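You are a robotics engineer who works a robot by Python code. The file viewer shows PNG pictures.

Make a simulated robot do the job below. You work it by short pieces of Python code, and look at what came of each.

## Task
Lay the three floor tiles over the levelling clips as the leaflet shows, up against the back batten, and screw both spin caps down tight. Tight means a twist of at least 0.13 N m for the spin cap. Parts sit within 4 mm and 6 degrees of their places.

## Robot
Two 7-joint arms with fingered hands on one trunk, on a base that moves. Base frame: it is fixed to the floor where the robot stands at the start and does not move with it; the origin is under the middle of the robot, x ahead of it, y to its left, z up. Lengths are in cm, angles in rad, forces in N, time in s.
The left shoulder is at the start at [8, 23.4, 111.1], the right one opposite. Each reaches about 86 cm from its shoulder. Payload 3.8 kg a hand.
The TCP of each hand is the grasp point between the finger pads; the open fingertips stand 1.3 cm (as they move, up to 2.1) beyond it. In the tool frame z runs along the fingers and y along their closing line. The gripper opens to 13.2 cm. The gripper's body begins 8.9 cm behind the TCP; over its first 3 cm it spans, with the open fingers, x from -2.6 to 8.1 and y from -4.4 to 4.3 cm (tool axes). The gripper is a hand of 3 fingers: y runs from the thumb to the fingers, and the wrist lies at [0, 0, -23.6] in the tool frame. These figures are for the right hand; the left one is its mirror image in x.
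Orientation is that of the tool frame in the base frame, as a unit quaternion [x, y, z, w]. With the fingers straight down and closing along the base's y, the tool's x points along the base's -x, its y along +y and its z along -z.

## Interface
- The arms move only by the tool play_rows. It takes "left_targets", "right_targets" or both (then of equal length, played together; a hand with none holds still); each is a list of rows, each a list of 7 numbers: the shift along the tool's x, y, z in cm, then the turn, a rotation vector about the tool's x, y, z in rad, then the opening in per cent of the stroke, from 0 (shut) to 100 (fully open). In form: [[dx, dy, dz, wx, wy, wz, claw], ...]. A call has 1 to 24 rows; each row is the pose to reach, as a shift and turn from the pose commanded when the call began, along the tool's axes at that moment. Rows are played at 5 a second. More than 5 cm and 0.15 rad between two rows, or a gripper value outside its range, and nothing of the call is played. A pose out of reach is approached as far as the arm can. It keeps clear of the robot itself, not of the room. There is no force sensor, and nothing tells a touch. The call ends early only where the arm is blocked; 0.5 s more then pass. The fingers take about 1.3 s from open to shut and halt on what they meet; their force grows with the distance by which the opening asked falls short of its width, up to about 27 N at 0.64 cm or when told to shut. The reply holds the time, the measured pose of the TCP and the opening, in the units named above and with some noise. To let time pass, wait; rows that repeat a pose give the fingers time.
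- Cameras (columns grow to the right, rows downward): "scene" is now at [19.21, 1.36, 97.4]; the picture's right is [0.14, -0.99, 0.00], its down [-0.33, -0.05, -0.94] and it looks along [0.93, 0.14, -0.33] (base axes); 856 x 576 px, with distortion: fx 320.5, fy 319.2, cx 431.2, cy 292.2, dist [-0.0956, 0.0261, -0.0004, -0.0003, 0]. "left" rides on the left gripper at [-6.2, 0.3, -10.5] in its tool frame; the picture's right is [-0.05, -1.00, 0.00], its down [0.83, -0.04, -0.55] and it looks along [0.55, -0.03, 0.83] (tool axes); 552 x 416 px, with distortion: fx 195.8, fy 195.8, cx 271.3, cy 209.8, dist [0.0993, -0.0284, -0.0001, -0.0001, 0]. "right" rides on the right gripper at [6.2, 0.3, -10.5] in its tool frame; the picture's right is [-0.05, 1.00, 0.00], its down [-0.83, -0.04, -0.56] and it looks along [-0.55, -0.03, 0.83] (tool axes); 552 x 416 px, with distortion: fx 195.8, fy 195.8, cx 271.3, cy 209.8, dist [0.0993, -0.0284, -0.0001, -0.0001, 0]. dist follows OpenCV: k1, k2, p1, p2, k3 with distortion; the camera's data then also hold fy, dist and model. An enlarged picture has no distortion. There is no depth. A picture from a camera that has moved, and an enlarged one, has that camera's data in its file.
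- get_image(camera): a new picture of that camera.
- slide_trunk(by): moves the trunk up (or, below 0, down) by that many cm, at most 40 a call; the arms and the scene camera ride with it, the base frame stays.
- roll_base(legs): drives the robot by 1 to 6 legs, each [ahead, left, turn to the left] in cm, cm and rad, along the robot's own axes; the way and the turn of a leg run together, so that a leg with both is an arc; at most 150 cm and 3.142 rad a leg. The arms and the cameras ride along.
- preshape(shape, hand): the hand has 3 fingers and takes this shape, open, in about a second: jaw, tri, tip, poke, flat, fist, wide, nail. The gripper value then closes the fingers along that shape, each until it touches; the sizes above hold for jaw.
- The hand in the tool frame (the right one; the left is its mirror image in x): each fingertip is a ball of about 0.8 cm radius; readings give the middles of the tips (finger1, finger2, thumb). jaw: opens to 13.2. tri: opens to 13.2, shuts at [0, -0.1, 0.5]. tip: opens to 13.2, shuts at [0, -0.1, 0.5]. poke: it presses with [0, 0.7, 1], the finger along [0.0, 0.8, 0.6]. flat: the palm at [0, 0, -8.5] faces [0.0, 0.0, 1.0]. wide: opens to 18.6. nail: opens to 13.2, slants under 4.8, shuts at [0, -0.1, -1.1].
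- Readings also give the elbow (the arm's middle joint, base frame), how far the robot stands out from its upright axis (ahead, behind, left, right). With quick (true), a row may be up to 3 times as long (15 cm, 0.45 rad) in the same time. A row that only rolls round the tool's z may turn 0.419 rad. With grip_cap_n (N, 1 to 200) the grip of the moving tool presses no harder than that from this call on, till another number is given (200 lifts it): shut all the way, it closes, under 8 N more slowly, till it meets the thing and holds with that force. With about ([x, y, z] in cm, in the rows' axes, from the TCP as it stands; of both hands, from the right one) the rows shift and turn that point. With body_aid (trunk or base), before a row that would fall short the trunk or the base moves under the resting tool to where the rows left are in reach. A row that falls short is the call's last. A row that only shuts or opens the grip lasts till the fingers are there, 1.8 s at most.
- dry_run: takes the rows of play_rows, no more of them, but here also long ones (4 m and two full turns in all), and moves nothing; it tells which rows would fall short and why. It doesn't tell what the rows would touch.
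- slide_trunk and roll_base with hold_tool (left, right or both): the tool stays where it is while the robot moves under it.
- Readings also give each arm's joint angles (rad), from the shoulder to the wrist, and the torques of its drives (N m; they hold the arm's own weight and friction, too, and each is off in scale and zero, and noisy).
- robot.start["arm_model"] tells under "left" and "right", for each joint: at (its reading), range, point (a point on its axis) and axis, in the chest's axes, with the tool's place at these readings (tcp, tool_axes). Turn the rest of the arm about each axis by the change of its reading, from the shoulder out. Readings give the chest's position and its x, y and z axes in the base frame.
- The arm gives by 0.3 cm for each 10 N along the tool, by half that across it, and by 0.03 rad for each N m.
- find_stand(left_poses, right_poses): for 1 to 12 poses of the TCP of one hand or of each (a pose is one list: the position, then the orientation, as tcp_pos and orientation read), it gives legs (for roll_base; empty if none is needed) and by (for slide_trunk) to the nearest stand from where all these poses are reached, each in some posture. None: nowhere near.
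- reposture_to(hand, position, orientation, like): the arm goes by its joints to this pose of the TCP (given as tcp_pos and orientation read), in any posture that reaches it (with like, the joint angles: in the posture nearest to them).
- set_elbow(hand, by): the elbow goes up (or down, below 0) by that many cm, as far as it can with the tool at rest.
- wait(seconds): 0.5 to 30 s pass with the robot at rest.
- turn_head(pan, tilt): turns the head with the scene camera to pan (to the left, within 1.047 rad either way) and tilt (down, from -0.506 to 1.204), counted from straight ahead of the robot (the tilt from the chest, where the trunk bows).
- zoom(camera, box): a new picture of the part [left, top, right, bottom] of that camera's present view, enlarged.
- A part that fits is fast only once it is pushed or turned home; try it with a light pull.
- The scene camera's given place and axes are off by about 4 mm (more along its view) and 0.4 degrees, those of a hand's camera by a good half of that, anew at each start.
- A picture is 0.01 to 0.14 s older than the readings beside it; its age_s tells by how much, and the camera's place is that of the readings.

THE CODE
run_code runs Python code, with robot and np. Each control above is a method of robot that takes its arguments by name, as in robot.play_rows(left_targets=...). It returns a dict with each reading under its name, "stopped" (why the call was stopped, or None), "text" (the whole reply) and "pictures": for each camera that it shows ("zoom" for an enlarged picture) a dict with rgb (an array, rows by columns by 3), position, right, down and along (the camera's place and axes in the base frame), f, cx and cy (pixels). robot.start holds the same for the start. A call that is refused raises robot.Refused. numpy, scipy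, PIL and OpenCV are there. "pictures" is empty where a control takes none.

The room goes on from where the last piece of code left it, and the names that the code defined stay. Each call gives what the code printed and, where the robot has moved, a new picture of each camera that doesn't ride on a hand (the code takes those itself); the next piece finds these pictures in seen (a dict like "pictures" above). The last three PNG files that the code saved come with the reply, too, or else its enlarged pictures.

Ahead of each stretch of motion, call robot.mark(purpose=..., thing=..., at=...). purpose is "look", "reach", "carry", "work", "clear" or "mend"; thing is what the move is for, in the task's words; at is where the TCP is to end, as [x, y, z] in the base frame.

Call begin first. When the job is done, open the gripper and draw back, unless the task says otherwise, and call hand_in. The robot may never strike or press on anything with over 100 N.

Request:
begin()

```text
The code runs in /workdir/runs/start0.
time: 0.0
left_tcp_pos: [43.57, 28.77, 107.12]
left_orientation: [0.0, 1.0, 0.0, 0.0]
left_finger_gap: 13.19
left_shape: jaw
left_fingertips: [[-1.18, 7.44, 0.52], [1.23, 7.41, 0.56], [0.02, -7.56, 0.48]]
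left_joint angles: [2.049, 1.534, -1.098, 1.899, -1.161, 1.862, -0.646]
left_joint torques: [10.63, 2.01, 5.65, -2.63, -0.01, -0.08, 0.02]
left_elbow: [24.55, 49.53, 121.0]
right_tcp_pos: [42.84, -9.78, 107.02]
right_orientation: [0.001, 1.0, 0.0, 0.001]
right_finger_gap: 13.22
right_shape: jaw
right_fingertips: [[1.19, 7.43, 0.5], [-1.18, 7.46, 0.53], [0.0, -7.54, 0.42]]
right_joint angles: [1.991, 0.92, -0.829, 1.84, 1.874, -2.011, -0.105]
right_joint torques: [12.56, 3.62, 5.15, -1.92, 0.2, -0.08, 0.14]
right_elbow: [37.3, -35.87, 117.35]
trunk travel left (down, up): [-40.0, 8.2]
robot x, y, heading: [-0.02, 0.03, 0.0]
stands out: [52.3, 28.0, 56.3, 42.8]
chest position: [3.27, -0.04, 110.1]
chest axes: [[0.9148, 0.0, -0.4039], [0.0, 1.0, 0.0], [0.4039, 0.0, 0.9148]]
head pan, tilt: [0.145, 0.339]
at 0 s; pictures: scene
```

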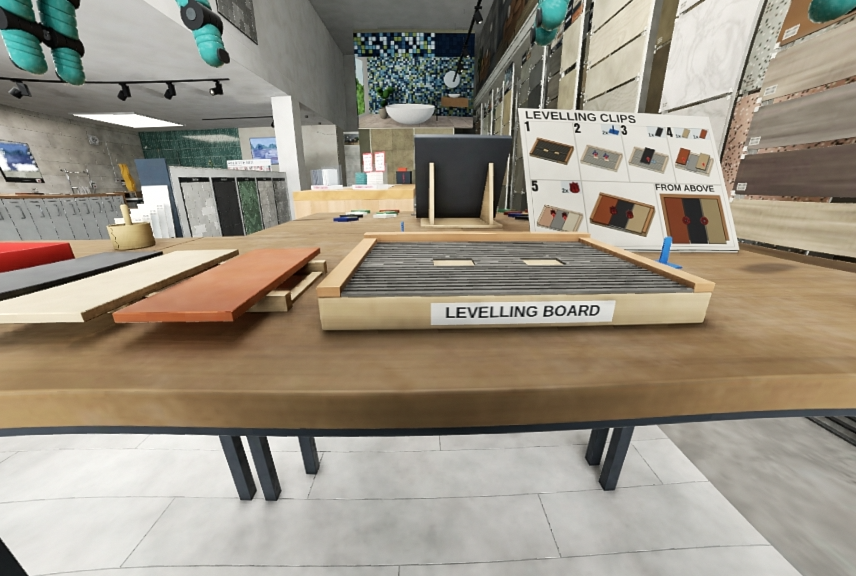

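```python
from PIL import Image
import cv2, json
print({k:v for k,v in robot.start.items() if k not in('pictures','text')})
r=robot.zoom(camera="scene", box=[510,100,745,260])
Image.fromarray(r['pictures']['zoom']['rgb']).save('z1.png')
print({k:v for k,v in r['pictures']['zoom'].items() if k!='rgb'}, r['pictures']['zoom']['rgb'].shape)
r=robot.get_image(camera="left"); L0=r['pictures']['left']; Image.fromarray(L0['rgb']).save('l.png')
r=robot.get_image(camera="right"); R0=r['pictures']['right']; Image.fromarray(R0['rgb']).save('r.png')
print({k:v for k,v in R0.items() if k!='rgb'})
```

```text
{'stopped': None, 'time': 0.0, 'left_tcp_pos': [43.57, 28.77, 107.12], 'left_orientation': [0.0, 1.0, 0.0, 0.0], 'left_finger_gap': 13.19, 'left_shape': 'jaw', 'left_fingertips': [[-1.18, 7.44, 0.52], [1.23, 7.41, 0.56], [0.02, -7.56, 0.48]], 'left_joint angles': [2.049, 1.534, -1.098, 1.899, -1.161, 1.862, -0.646], 'left_joint torques': [10.63, 2.01, 5.65, -2.63, -0.01, -0.08, 0.02], 'left_elbow': [24.55, 49.53, 121.0], 'right_tcp_pos': [42.84, -9.78, 107.02], 'right_orientation': [0.001, 1.0, 0.0, 0.001], 'right_finger_gap': 13.22, 'right_shape': 'jaw', 'right_fingertips': [[1.19, 7.43, 0.5], [-1.18, 7.46, 0.53], [0.0, -7.54, 0.42]], 'right_joint angles': [1.991, 0.92, -0.829, 1.84, 1.874, -2.011, -0.105], 'right_joint torques': [12.56, 3.62, 5.15, -1.92, 0.2, -0.08, 0.14], 'right_elbow': [37.3, -35.87, 117.35], 'trunk travel left (down, up)': [-40.0, 8.2], 'robot x, y, heading': [-0.02, 0.03, 0.0], 'stands out': [52.3, 28.0, 56.3, 42.8], 'chest position': [3.27, -0.04, 110.1], 'chest axes': [[0.9148, 0.0, -0.4039], [0.0, 1.0, 0.0], [0.4039, 0.0, 0.9148]], 'head pan, tilt': [0.145, 0.339], 'arm_model': {'left': {'at': [2.04849, 1.53397, -1.09746, 1.89962, -1.16012, 1.86139, -0.64664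], 'range': [[-1.15192, 2.96706], [-0.40143, 2.56563], [-2.56563, 2.56563], [0.03491, 2.51327], [-2.86234, 2.86234], [-2.00713, 2.00713], [-3.00197, 3.00197]], 'point': [[2.0, 17.39, 0.0], [3.81, 23.41, 2.84], [6.65, 31.7, 6.95], [14.86, 49.51, 18.49], [20.13, 44.14, 25.04], [28.48, 28.69, 35.08], [30.71, 28.68, 30.05]], 'axis': [[0.0, -0.9553, -0.2955], [-0.4597, -0.2624, 0.8484], [-0.2935, -0.8568, -0.4241], [0.7913, 0.0312, -0.6107], [-0.4129, 0.7638, -0.496], [0.7293, 0.6035, 0.3222], [-0.4043, 0.0003, 0.9146]], 'slides': [False, False, False, False, False, False, False], 'tcp': [38.04, 28.68, 13.47], 'tool_axes': [[-0.9146, -0.0013, -0.4043], [-0.0011, 1.0, -0.0008], [0.4043, -0.0003, -0.9146]]}, 'right': {'at': [1.99055, 0.92066, -0.82973, 1.83993, 1.87396, -2.00992, -0.10402], 'range': [[-1.15192, 2.96706], [-0.40143, 2.56563], [-2.56563, 2.56563], [0.03491, 2.51327], [-2.86234, 2.86234], [-2.00713, 2.00713], [-3.00197, 3.00197]], 'point': [[2.0, -17.39, 0.0], [3.86, -23.44, 2.74], [11.05, -27.87, 7.47], [28.16, -35.81, 20.21], [29.56, -27.91, 26.13], [27.84, -9.7, 34.79], [30.06, -9.7, 29.76]], 'axis': [[0.0, -0.9553, 0.2955], [0.4076, -0.2699, -0.8724], [0.7429, -0.4576, 0.4886], [-0.6592, -0.3728, 0.6531], [-0.0851, 0.8999, 0.4278], [0.9099, -0.1048, 0.4014], [0.4037, 0.0006, -0.9149]], 'slides': [False, False, False, False, False, False, False], 'tcp': [37.38, -9.68, 13.16], 'tool_axes': [[-0.9149, 0.001, -0.4037], [0.0007, 1.0, 0.001], [0.4037, 0.0006, -0.9149]]}}}
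{'position': array([19.21,  1.36, 97.4 ]), 'right': array([ 0.1437, -0.9896,  0.    ]), 'down': array([-0.3293, -0.0478, -0.943 ]), 'along': array([ 0.9332,  0.1355, -0.3328]), 'f': 1033.2, 'cx': -253.5, 'cy': 679.8, 'age_s': 0.07} (575, 856, 3)
{'position': array([ 36.68,  -9.35, 117.48]), 'right': array([ 5.200e-02,  9.987e-01, -9.000e-04]), 'down': array([ 0.8303, -0.0427,  0.5557]), 'along': array([ 0.5549, -0.0296, -0.8314]), 'f': 195.8, 'cx': 271.3, 'cy': 209.8, 'fy': 195.8, 'dist': array([ 0.0993, -0.0284, -0.0001, -0.0001,  0.    ]), 'model': 'radial', 'age_s': 0.069}
at 0 s; pictures: z1.png, l.png, r.png
```

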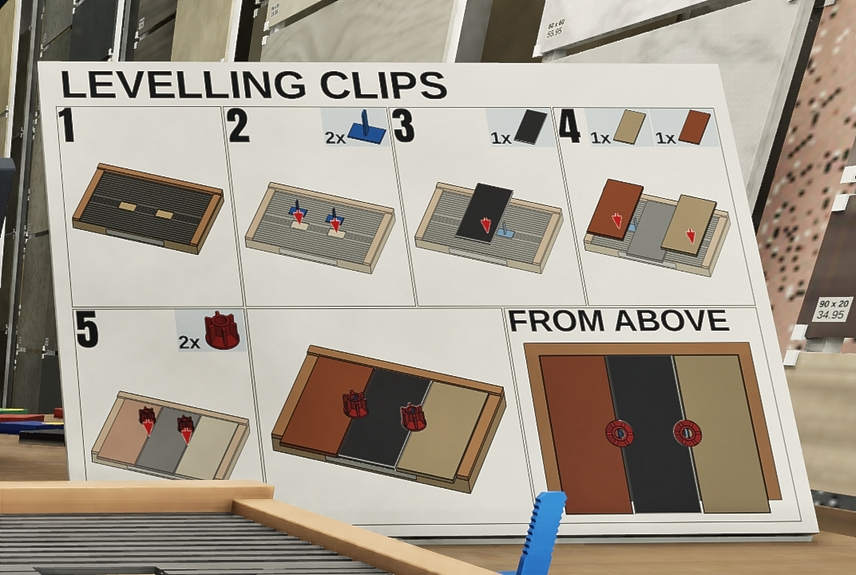

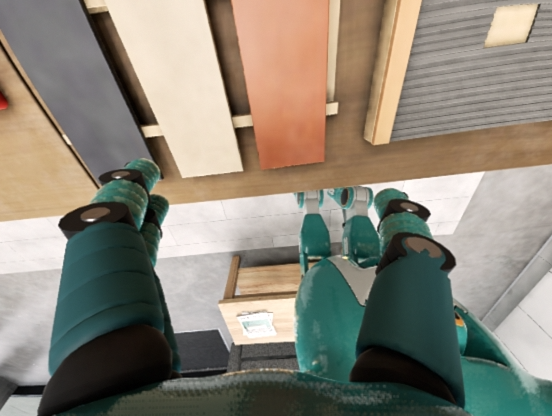

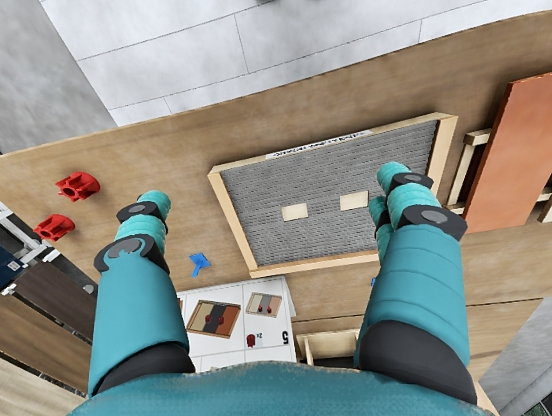

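```python
def Z(cam,box,name):
    r=robot.zoom(camera=cam, box=box); p=r['pictures']['zoom']; Image.fromarray(p['rgb']).save(name); return p
Z('scene',[520,118,630,182],'z1.png')
Z('scene',[615,118,725,182],'z2.png')
Z('scene',[580,178,740,258],'z3.png')
```

```text
at 0 s; pictures: z1.png, z2.png, z3.png
```

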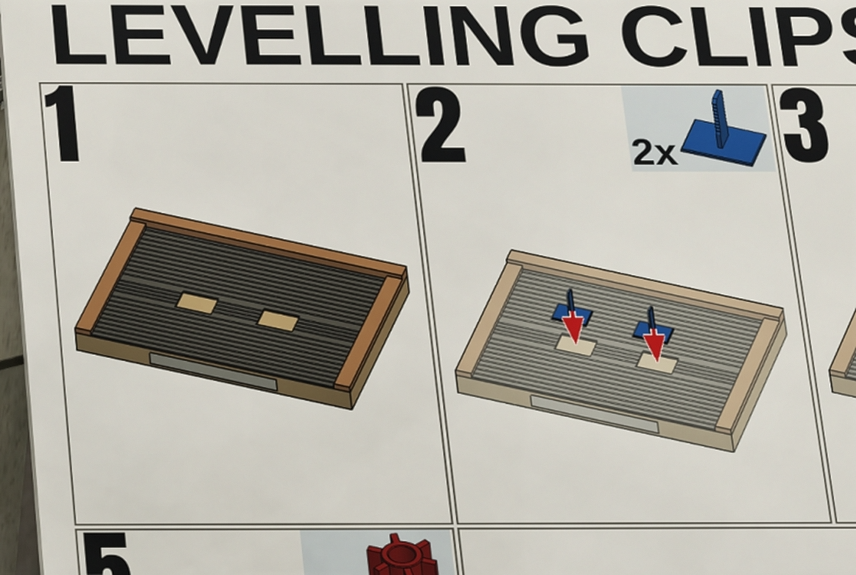

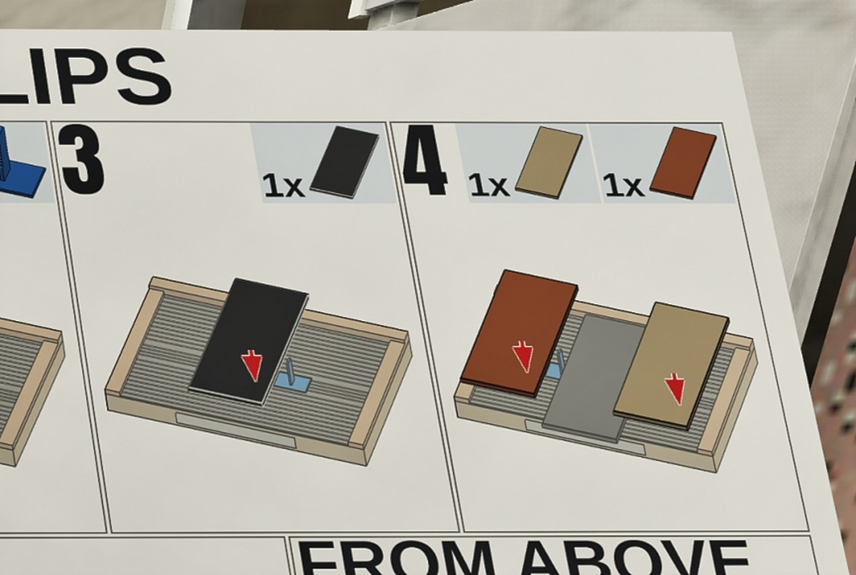

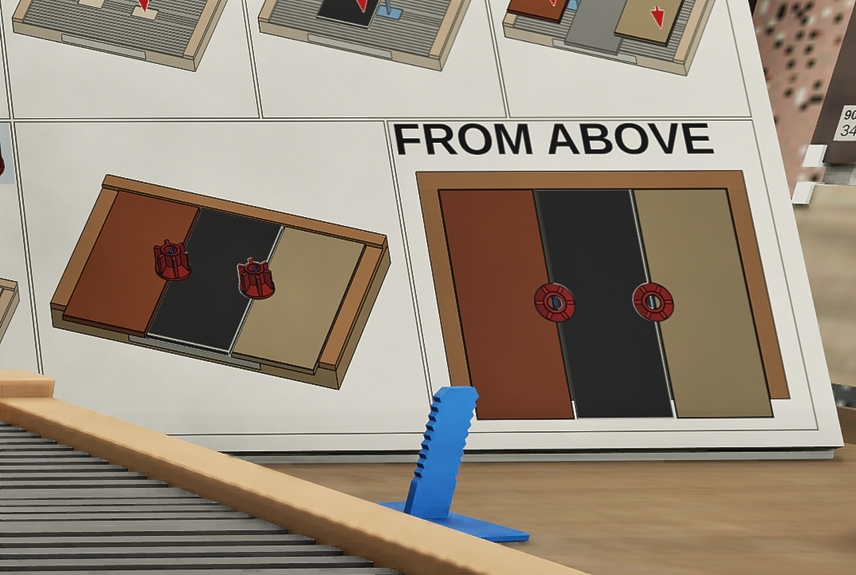

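```python
zs_board=Z('scene',[305,205,725,345],'z1.png')
zs_tiles=Z('scene',[0,200,340,340],'z2.png')
zr_board=Z('right',[180,90,480,315],'z3.png')
```

```text
at 0 s; pictures: z1.png, z2.png, z3.png
```

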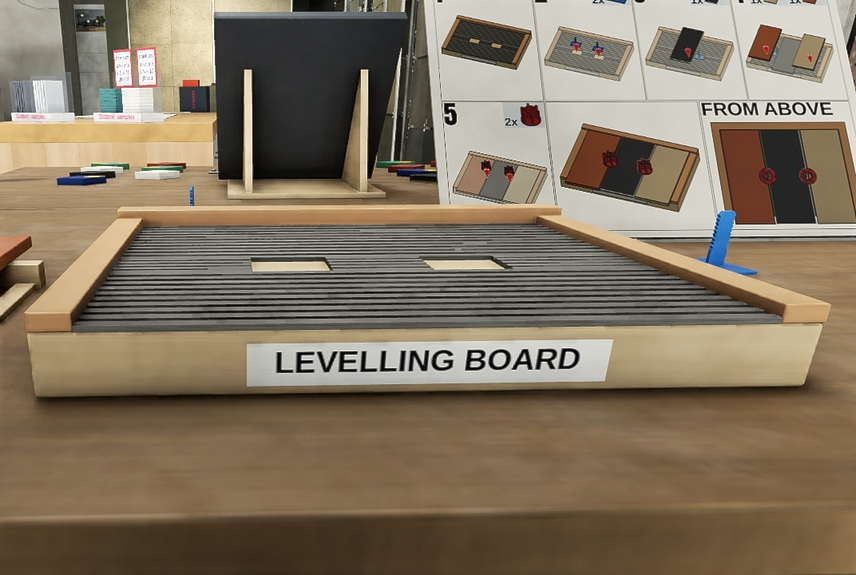

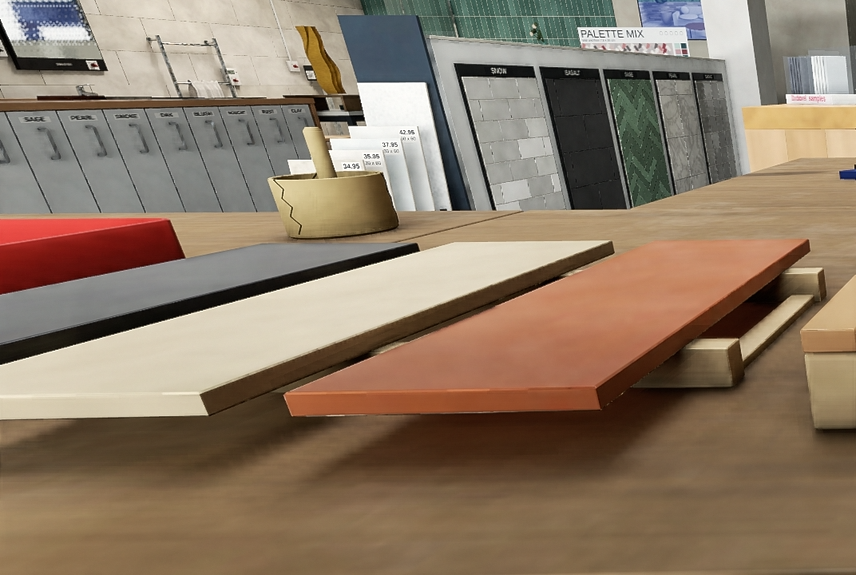

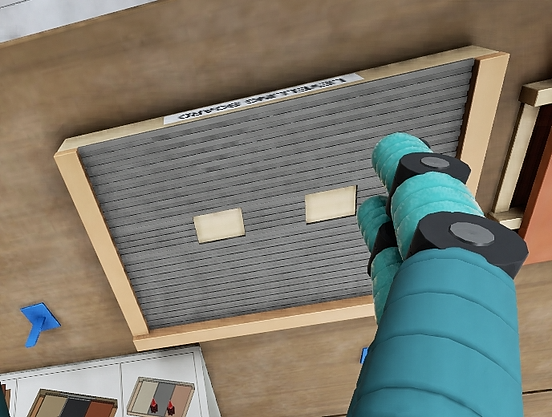

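```python
from scipy.spatial.transform import Rotation as Rot
from scipy.optimize import least_squares
S0=robot.start['pictures']['scene']
def ray(p,u,v):
    fx=p['f']; fy=p.get('fy',fx)
    if 'dist' in p and p['dist'] is not None:
        K=np.array([[fx,0,p['cx']],[0,fy,p['cy']],[0,0,1.]])
        xy=cv2.undistortPointsIter(np.array([[[u,v]]],float),K,np.array(p['dist'],float),None,None,(3,100,1e-9))[0,0]
    else: xy=((u-p['cx'])/fx,(v-p['cy'])/fy)
    d=np.array(p['right'])*xy[0]+np.array(p['down'])*xy[1]+np.array(p['along'])
    return np.array(p['position'],float), d/np.linalg.norm(d)
def onz(p,u,v,z):
    o,d=ray(p,u,v); return o+d*(z-o[2])/d[2]
def tri(*obs):
    A=np.zeros((3,3));b=np.zeros(3);rs=[]
    for p,u,v in obs:
        o,d=ray(p,u,v);M=np.eye(3)-np.outer(d,d);A+=M;b+=M@o;rs.append((o,d))
    X=np.linalg.solve(A,b)
    return X.round(2),[round(float(np.linalg.norm(np.cross(X-o,d))),2) for o,d in rs]
def proj(p,X):
    X=np.atleast_2d(np.array(X,float))-np.array(p['position'])
    x=X@np.array(p['right']);y=X@np.array(p['down']);z=X@np.array(p['along'])
    x=x/z;y=y/z
    if 'dist' in p and p['dist'] is not None:
        k1,k2,p1,p2,k3=p['dist'];r2=x*x+y*y;f=1+k1*r2+k2*r2*r2+k3*r2**3
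        x,y=x*f+2*p1*x*y+p2*(r2+2*x*x), y*f+p1*(r2+2*y*y)+2*p2*x*y
    return np.stack([p['f']*x+p['cx'],p.get('fy',p['f'])*y+p['cy']],-1)
def topview(p,z,x0,x1,y0,y1,s=20,name=None,grid=True):
    # picture up = +x, left = +y
    H=int((x1-x0)*s);W=int((y1-y0)*s)
    xs=x1-(np.arange(H)+.5)/s; ys=y1-(np.arange(W)+.5)/s
    XX,YY=np.meshgrid(xs,ys,indexing='ij')
    P=np.stack([XX.ravel(),YY.ravel(),np.full(XX.size,z)],1)
    uv=proj(p,P).astype(np.float32)
    Q=P-np.array(p['position']); zz=Q@np.array(p['along'])
    bad=(zz<=0)|(np.linalg.norm(Q,axis=1)/np.maximum(zz,1e-6)>2.3)
    uv[bad]=-10
    im=cv2.remap(p['rgb'],uv[:,0].reshape(H,W),uv[:,1].reshape(H,W),cv2.INTER_CUBIC)
    if grid:
        st=5 if (x1-x0)>15 else 1
        for x in range(int(np.ceil(x0/st)*st),int(x1)+1,st):
            r=int((x1-x)*s); cv2.line(im,(0,r),(12,r),(255,255,0),1); cv2.putText(im,str(x),(14,r+4),0,.4,(255,255,0),1)
        for y in range(int(np.ceil(y0/st)*st),int(y1)+1,st):
            c=int((y1-y)*s); cv2.line(im,(c,0),(c,12),(255,255,0),1); cv2.putText(im,str(y),(c-8,24),0,.4,(255,255,0),1)
    if name: Image.fromarray(im).save(name)
    return im
zl1=Z('left',[0,0,280,211],'z1.png')
zl2=Z('left',[272,0,552,211],'z2.png')
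zr2=Z('right',[10,140,240,313],'z3.png')
print(zl1['rgb'].shape)
```

```text
(417, 552, 3)
at 0 s; pictures: z1.png, z2.png, z3.png
```

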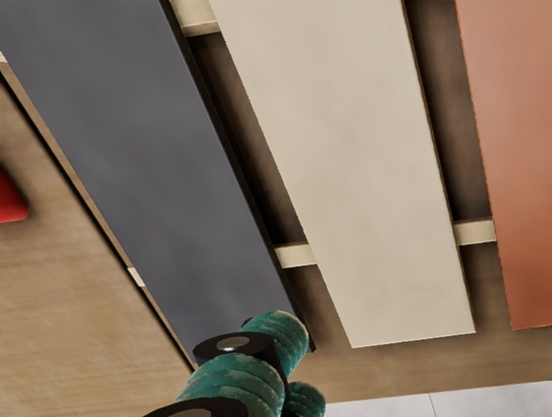

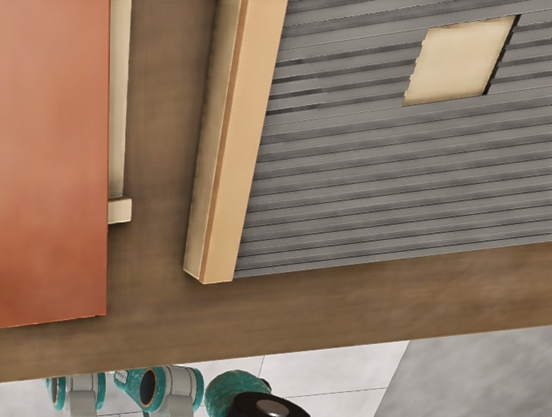

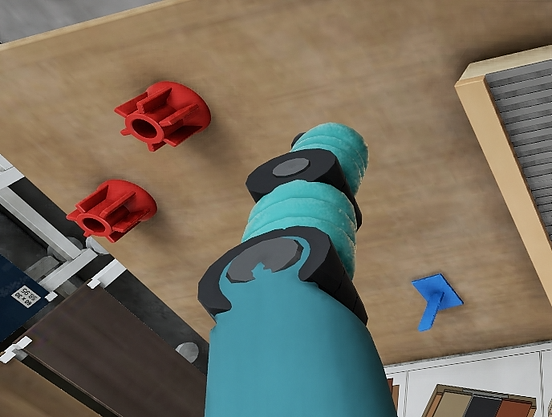

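```python
print('FL top',tri((zs_board,25,314),(zr_board,509,53),(zl2,203,284)))
print('FR top',tri((zs_board,830,304),(zr_board,55,154)))
print('BR top of back batten',tri((zs_board,561,205),(zr_board,136,351)))
print('red tile front right top',tri((zs_tiles,597,388),(zl2,106,315)))
print('red tile front left top',tri((zs_tiles,284,393),(zl1,512,330)))
print('beige front right top',tri((zs_tiles,201,393),(zl1,476,333)))
print('clipR top',tri((zs_board,727,211),(zr2,423,329)))
print('pocket L front-left',tri((zs_board,250,272),(zr_board,356,185),(zl2,404,106)))
print('pocket L front-right',tri((zs_board,332,271),(zr_board,304,194),(zl2,488,94)))
print('board FL bottom',tri((zs_board,35,397),(zl2,184,269),(zr_board,472,45)))
topview(R0,88,30,90,-55,30,10,'z1.png')
topview(L0,88,20,70,-10,70,10,'z2.png');
```

```text
FL top (array([42.51, 14.14, 88.94]), [0.2, 0.34, 0.18])
FR top (array([ 48.34, -19.9 ,  89.23]), [0.27, 0.27])
BR top of back batten (array([ 72.37, -16.06,  89.96]), [0.44, 0.44])
red tile front right top (array([39.31, 20.17, 87.77]), [0.05, 0.05])
red tile front left top (array([37.41, 29.97, 87.78]), [0.13, 0.13])
beige front right top (array([37.03, 32.74, 87.76]), [0.11, 0.11])
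clipR top (array([ 71.16, -27.9 ,  89.84]), [0.19, 0.19])
pocket L front-left (array([52.87,  5.83, 88.48]), [0.26, 0.28, 0.14])
pocket L front-right (array([53.61,  1.34, 88.49]), [0.14, 0.17, 0.1])
board FL bottom (array([42.55, 14.08, 85.07]), [0.27, 0.16, 0.35])
at 0 s; pictures: z1.png, z2.png
```

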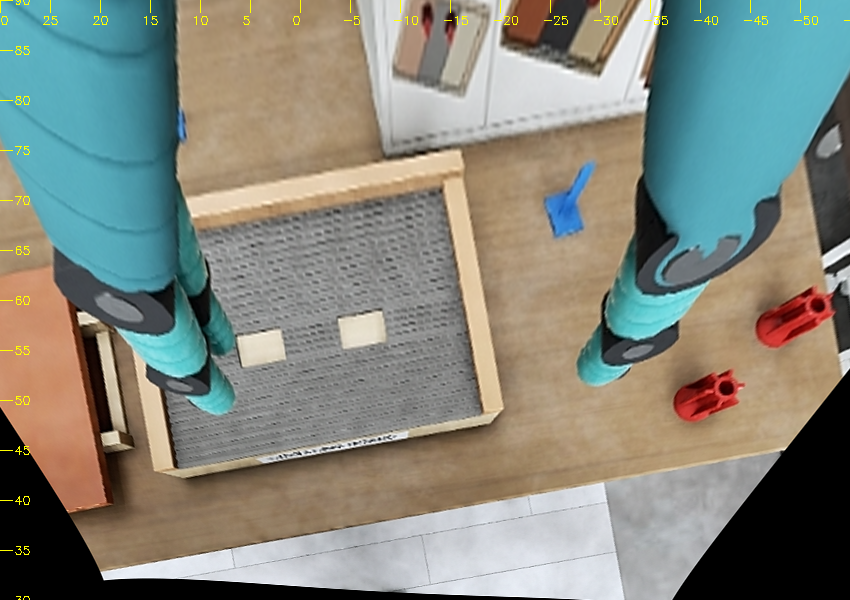

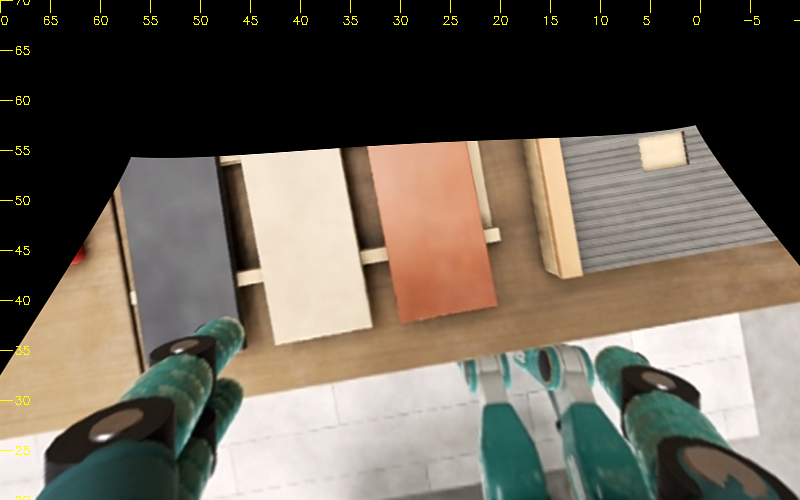

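```python
PZ={}
def ZZ(cam,X,mag=6,key=None,pic=None):
    # zoom about a world point
    base=pic if pic is not None else robot.get_image(camera=cam)['pictures'][cam]
    H,W=base['rgb'].shape[:2]
    u,v=proj(base,X)[0]; w=W/mag/2;h=H/mag/2
    u=np.clip(u,w,W-w);v=np.clip(v,h,H-h)
    p=robot.zoom(camera=cam,box=[float(u-w),float(v-h),float(u+w),float(v+h)])['pictures']['zoom']
    if key: PZ[key]=p
    return p
def sv(p,name,s=1):
    im=p['rgb'] if isinstance(p,dict) else p
    if s!=1: im=cv2.resize(im,None,fx=s,fy=s,interpolation=cv2.INTER_CUBIC)
    Image.fromarray(im).save(name)
def mosaic(ps,name,nc=2):
    ims=[p['rgb'] if isinstance(p,dict) else p for p in ps]
    H=max(i.shape[0] for i in ims);W=max(i.shape[1] for i in ims)
    nr=(len(ims)+nc-1)//nc
    M=np.zeros((nr*H,nc*W,3),np.uint8)
    for k,i in enumerate(ims):
        r,c=divmod(k,nc);M[r*H:r*H+i.shape[0],c*W:c*W+i.shape[1]]=i
    Image.fromarray(M).save(name); print(name,'cell',W,H)
a=ZZ('scene',[43,12,88],6,'sFL');b=ZZ('scene',[48,-18,88],6,'sFR')
sv(a,'z1.png');sv(b,'z2.png')
c=ZZ('scene',[55,-1,88.5],4,'sP');sv(c,'z3.png')
```

```text
at 0 s; pictures: z1.png, z2.png, z3.png
```

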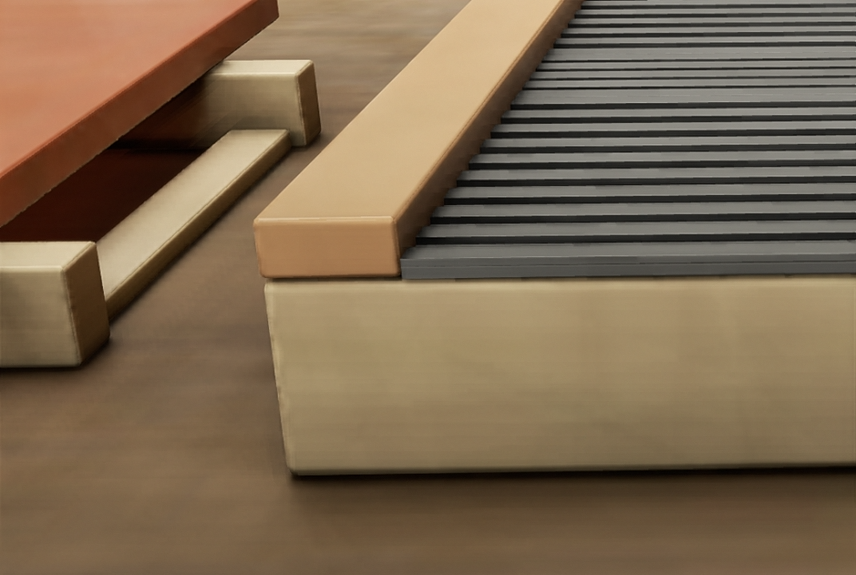

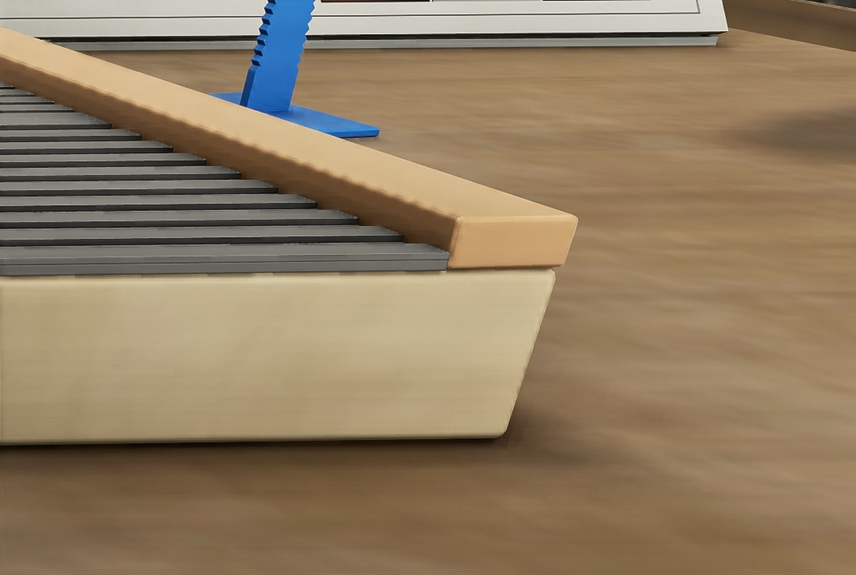

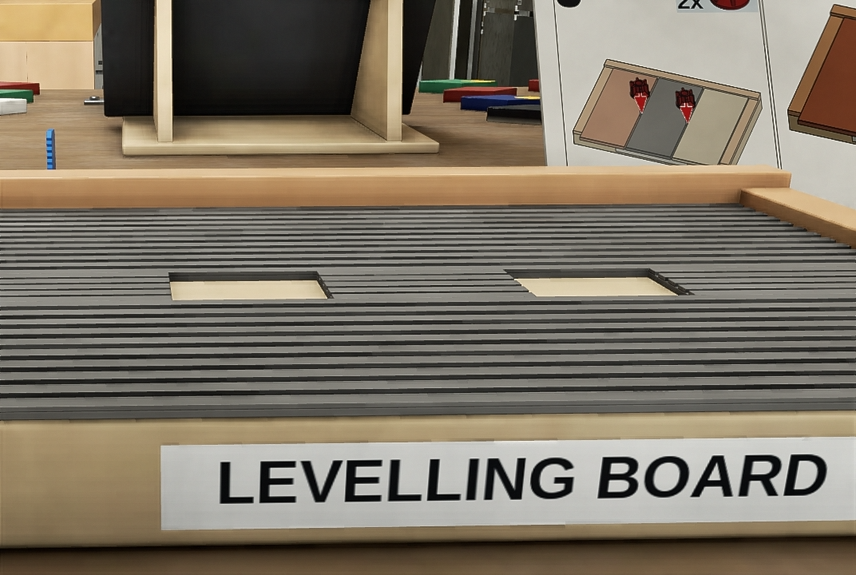

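```python
a=ZZ('right',[43,12,88],6,'rFL');b=ZZ('right',[48,-18,88],6,'rFR');c=ZZ('right',[54.5,3.5,88.5],6,'rPL');d=ZZ('right',[56.3,-6.3,88.5],6,'rPR')
mosaic([a,b,c,d],'z1.png')
a=ZZ('right',[71,-15,89],6,'rBR');b=ZZ('right',[70.5,-27.5,87],6,'rC');c=ZZ('left',[43,12,88],6,'lFL');d=ZZ('left',[54.5,3.5,88.5],6,'lPL')
mosaic([a,b,c,d],'z2.png')
a=ZZ('right',[50,-42,87],6,'rK1');b=ZZ('right',[58,-50,87],6,'rK2');c=ZZ('right',[80,13,87],6,'rC2');d=ZZ('scene',[80,13,88],6,'sC2')
mosaic([a,b,c,d],'z3.png')
```

```text
z1.png cell 552 417
z2.png cell 552 417
z3.png cell 856 575
at 0 s; pictures: z1.png, z2.png, z3.png
```

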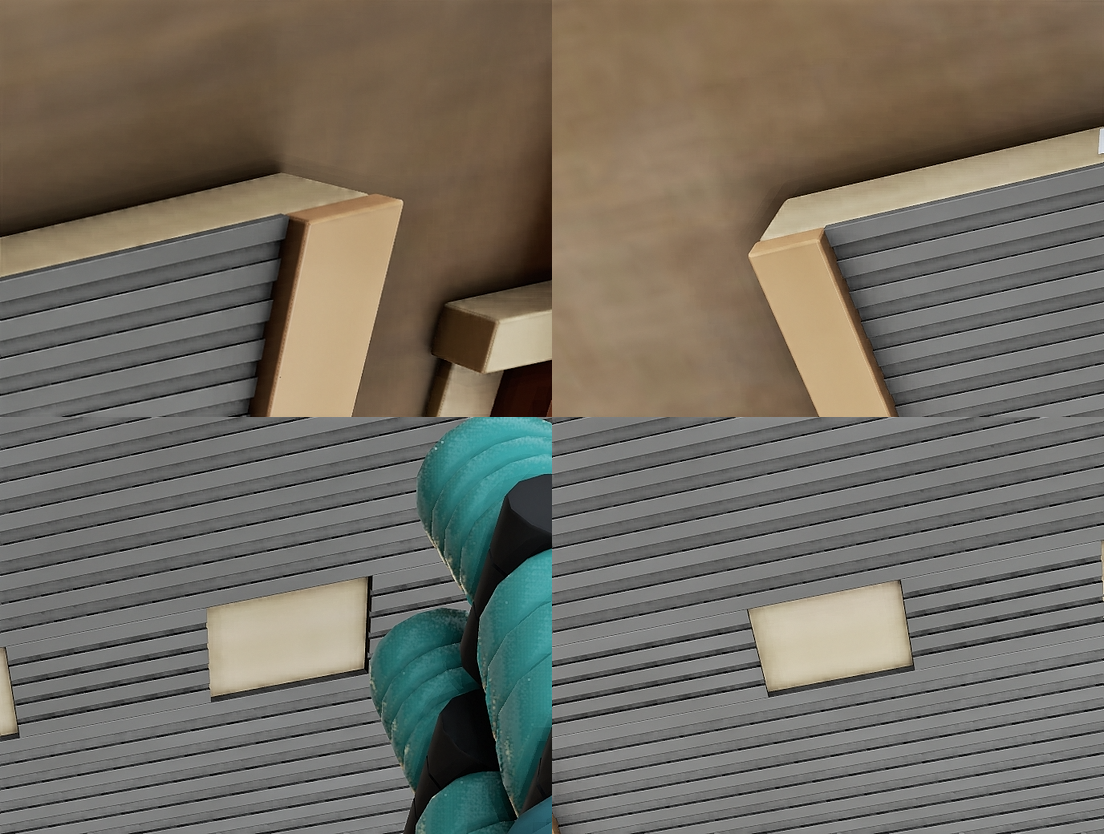

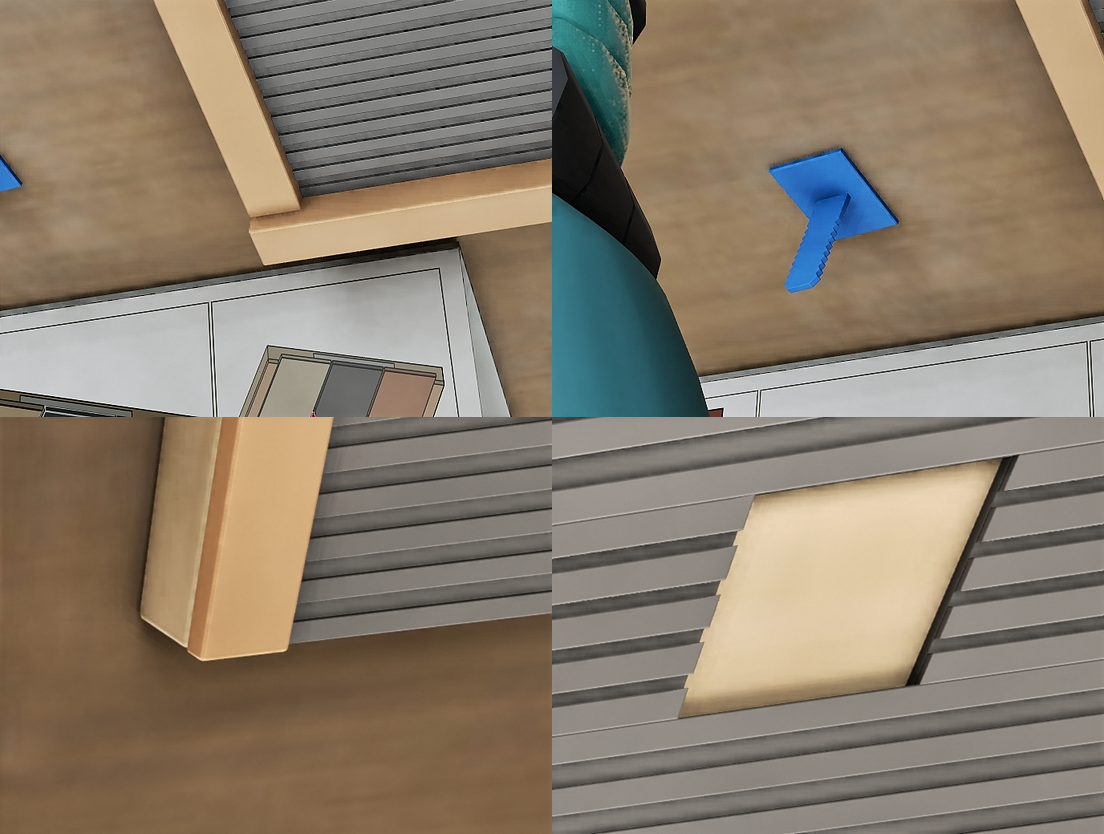

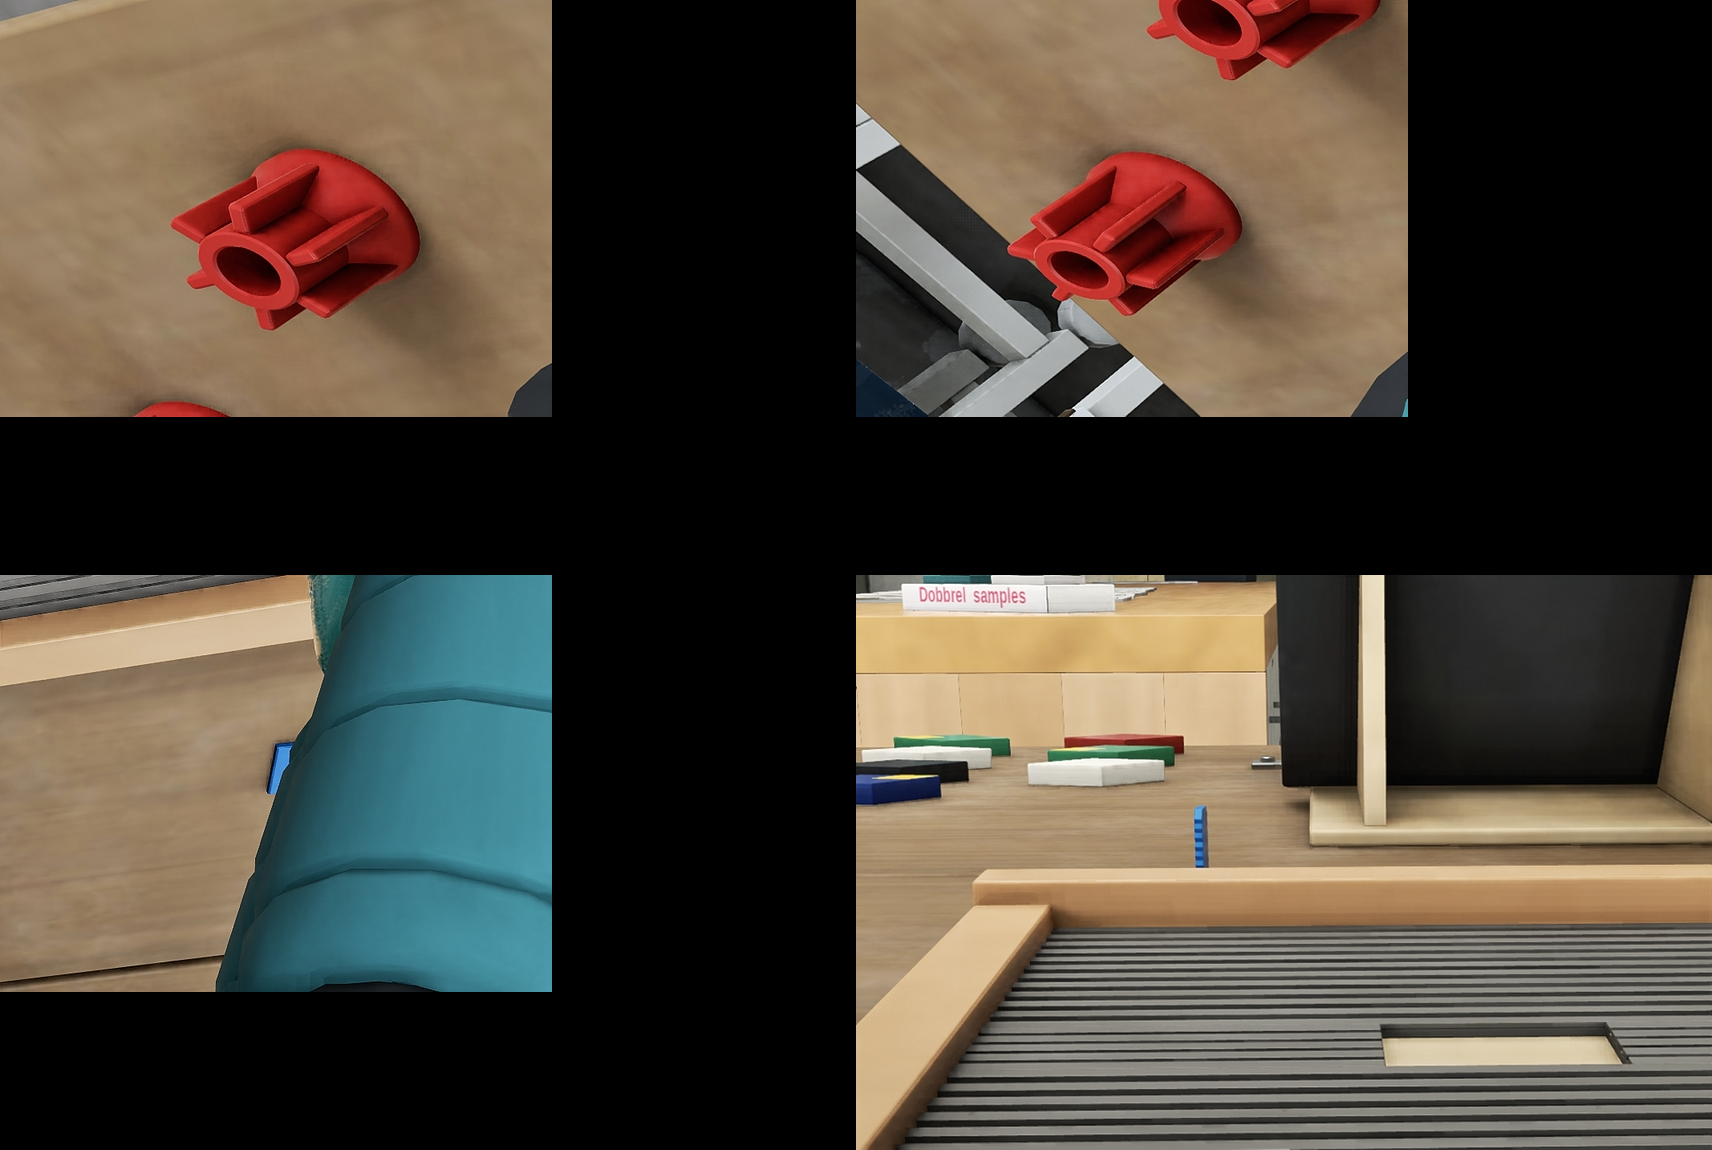

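```python
CAL={'scene':np.zeros(6),'left':np.zeros(6),'right':np.zeros(6)}
def corr(p,c):
    q=dict(p);M=np.stack([p['right'],p['down'],p['along']],1).astype(float)
    U,_,Vt=np.linalg.svd(M);M=U@Vt
    q['position']=np.array(p['position'])+M@c[:3]
    M2=M@Rot.from_rotvec(c[3:]).as_matrix()
    q['right'],q['down'],q['along']=M2.T
    return q
camof=lambda k:{'s':'scene','l':'left','r':'right'}[k[0]]
def C(k): return corr(PZ[k],CAL[camof(k)])
B0=dict(x=45.4,y=-2.9,z=85.,yaw=.17,wi=15.4,wo=17.3,hbase=3.,hbed=3.35,hs=3.9,hb=4.7,D=22.5,Db=24.3,pa=10.,pb=5.1,pha=1.6,phb=2.3,wb=17.2)
def bw(B,a,b,h):
    c,s=np.cos(B['yaw']),np.sin(B['yaw'])
    return np.array([B['x']+c*a-s*b,B['y']+s*a+c*b,B['z']+h])
FEAT={
 'Lto':lambda B:bw(B,0,B['wo'],B['hs']),'Lti':lambda B:bw(B,0,B['wi'],B['hs']),'Lbi':lambda B:bw(B,0,B['wi'],B['hbase']),'Lbed':lambda B:bw(B,0,B['wi'],B['hbed']),'Lbot':lambda B:bw(B,0,B['wb'],0),
 'Rto':lambda B:bw(B,0,-B['wo'],B['hs']),'Rti':lambda B:bw(B,0,-B['wi'],B['hs']),'Rbi':lambda B:bw(B,0,-B['wi'],B['hbase']),'Rbed':lambda B:bw(B,0,-B['wi'],B['hbed']),'Rbot':lambda B:bw(B,0,-B['wb'],0),
 'BRb':lambda B:bw(B,B['Db'],-B['wo'],B['hb']),'BRf':lambda B:bw(B,B['D'],-B['wo'],B['hb']),'BRs':lambda B:bw(B,B['D'],-B['wi'],B['hs']),
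 'BLb':lambda B:bw(B,B['Db'],B['wo'],B['hb']),'BLf':lambda B:bw(B,B['D'],B['wo'],B['hb']),'BLs':lambda B:bw(B,B['D'],B['wi'],B['hs'])}
for n,sg in(('PL',1),('PR',-1)):
    for m,(sa,sb) in dict(fl=(-1,1),fr=(-1,-1),bl=(1,1),br=(1,-1)).items():
        FEAT[n+m]=(lambda B,sg=sg,sa=sa,sb=sb:bw(B,B['pa']+sa*B['pha'],sg*B['pb']+sb*B['phb'],B['hbed']))
OBS=[('sFL','Lto',253,217),('sFL','Lti',394,216),('sFL','Lbi',402,277),('sFL','Lbed',401,260),('sFL','Lbot',290,476),
('sFR','Rto',579,214),('sFR','Rti',457,216),('sFR','Rbi',447,269),('sFR','Rbed',449,252),('sFR','Rbot',506,438),
('rFL','Lto',404,200),('rFL','Lti',303,222),('rFL','Lbot',279,172),('rFR','Rto',196,256),('rFR','Rti',270,239),('rFR','Rbot',236,198),
('rPL','PLfl',372,159),('rPL','PLfr',206,190),('rPL','PLbr',211,285),
('rPR','PRfl',349,162),('rPR','PRbl',362,253),('rPR','PRfr',195,192),('rPR','PRbr',217,281),
('rBR','BRb',264,266),('rBR','BRf',249,232),('rBR','BRs',300,208),
('lFL','Lto',201,244),('lFL','Lti',288,235),('lFL','Lbot',140,200),
('lPL','PLbl',203,77),('lPL','PLbr',467,38),('lPL','PLfr',367,267),('lPL','PLfl',126,301),
('sP','PLbl',168,273),('sP','PLbr',317,271),('sP','PLfr',333,298),('sP','PLfl',171,301),('sP','PRbl',504,269),('sP','PRbr',650,268),('sP','PRfr',694,294),('sP','BRf',791,174),('sP','BRs',741,190),
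('sC2','BLf',117,307),('sC2','BLb',129,295),('sC2','BLs',194,330)]
def fitboard(verbose=True):
    global B
    ks=list(B0)
    def res(x,show=False):
        Bq=dict(zip(ks,x[:len(ks)]));cal=dict(zip(['scene','left','right'],x[len(ks):].reshape(3,6)))
        r=[]
        for k,f,u,v in OBS:
            e=proj(corr(PZ[k],cal[camof(k)]),FEAT[f](Bq))[0]-[u,v]
            if show and np.abs(e).max()>2.5: print(k,f,e.round(1))
            r+=list(e/1.5)
        r+=list(cal['scene']/np.array([.3,.3,.5,.005,.005,.005]))
        for h in('left','right'): r+=list(cal[h]/np.array([.17,.17,.25,.003,.003,.003]))
        return np.array(r)
    s=least_squares(res,np.r_[[B0[k] for k in ks],np.zeros(18)],loss='soft_l1')
    res(s.x,True)
    B=dict(zip(ks,s.x[:len(ks)]))
    for h,c in zip(['scene','left','right'],s.x[len(ks):].reshape(3,6)): CAL[h]=c
    sd=np.sqrt(np.diag(np.linalg.inv(s.jac.T@s.jac)))
    print({k:(round(B[k],3),round(float(e),3)) for k,e in zip(ks,sd)});print({k:v.round(4) for k,v in CAL.items()})
fitboard()
```

```text
sFR Rti [ 3.4 -0.2]
sFR Rbi [-2.5 -0.4]
{'x': (np.float64(45.462), 0.173), 'y': (np.float64(-2.857), 0.146), 'z': (np.float64(85.163), 0.238), 'yaw': (np.float64(0.174), 0.003), 'wi': (np.float64(15.349), 0.097), 'wo': (np.float64(17.307), 0.109), 'hbase': (np.float64(3.044), 0.031), 'hbed': (np.float64(3.324), 0.032), 'hs': (np.float64(3.94), 0.033), 'hb': (np.float64(4.541), 0.051), 'D': (np.float64(22.911), 0.158), 'Db': (np.float64(24.938), 0.186), 'pa': (np.float64(10.473), 0.069), 'pb': (np.float64(5.147), 0.035), 'pha': (np.float64(1.666), 0.014), 'phb': (np.float64(2.272), 0.017), 'wb': (np.float64(17.253), 0.109)}
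{'scene': array([ 0.0303,  0.0668,  0.5251,  0.0021, -0.0014,  0.0022]), 'left': array([ 0.0293, -0.072 , -0.0355, -0.0004,  0.0007, -0.0033]), 'right': array([ 0.0254, -0.0547, -0.4971,  0.0031,  0.0008,  0.0036])}
at 0 s; pictures: none, as the robot has not moved
```

```python
a=ZZ('scene',[38.5,25,87.5],3.5,'sT1');b=ZZ('scene',[62,29,87.5],5,'sT1b');c=ZZ('scene',[36,37,87.5],3.5,'sT2');d=ZZ('scene',[59,48,87.5],4,'sT2b')
mosaic([a,b],'z1.png',1);mosaic([c,d],'z2.png',1)
a=ZZ('left',[38.5,25,87.8],5,'lT1');b=ZZ('left',[36,37.5,87.8],5,'lT2');c=ZZ('left',[35,50,87.8],5,'lT3');d=ZZ('right',[50,23,87.8],2.2,'rT1')
mosaic([a,b,c,d],'z3.png')
```

```text
z1.png cell 856 575
z2.png cell 856 575
z3.png cell 552 417
at 0 s; pictures: z1.png, z2.png, z3.png
```

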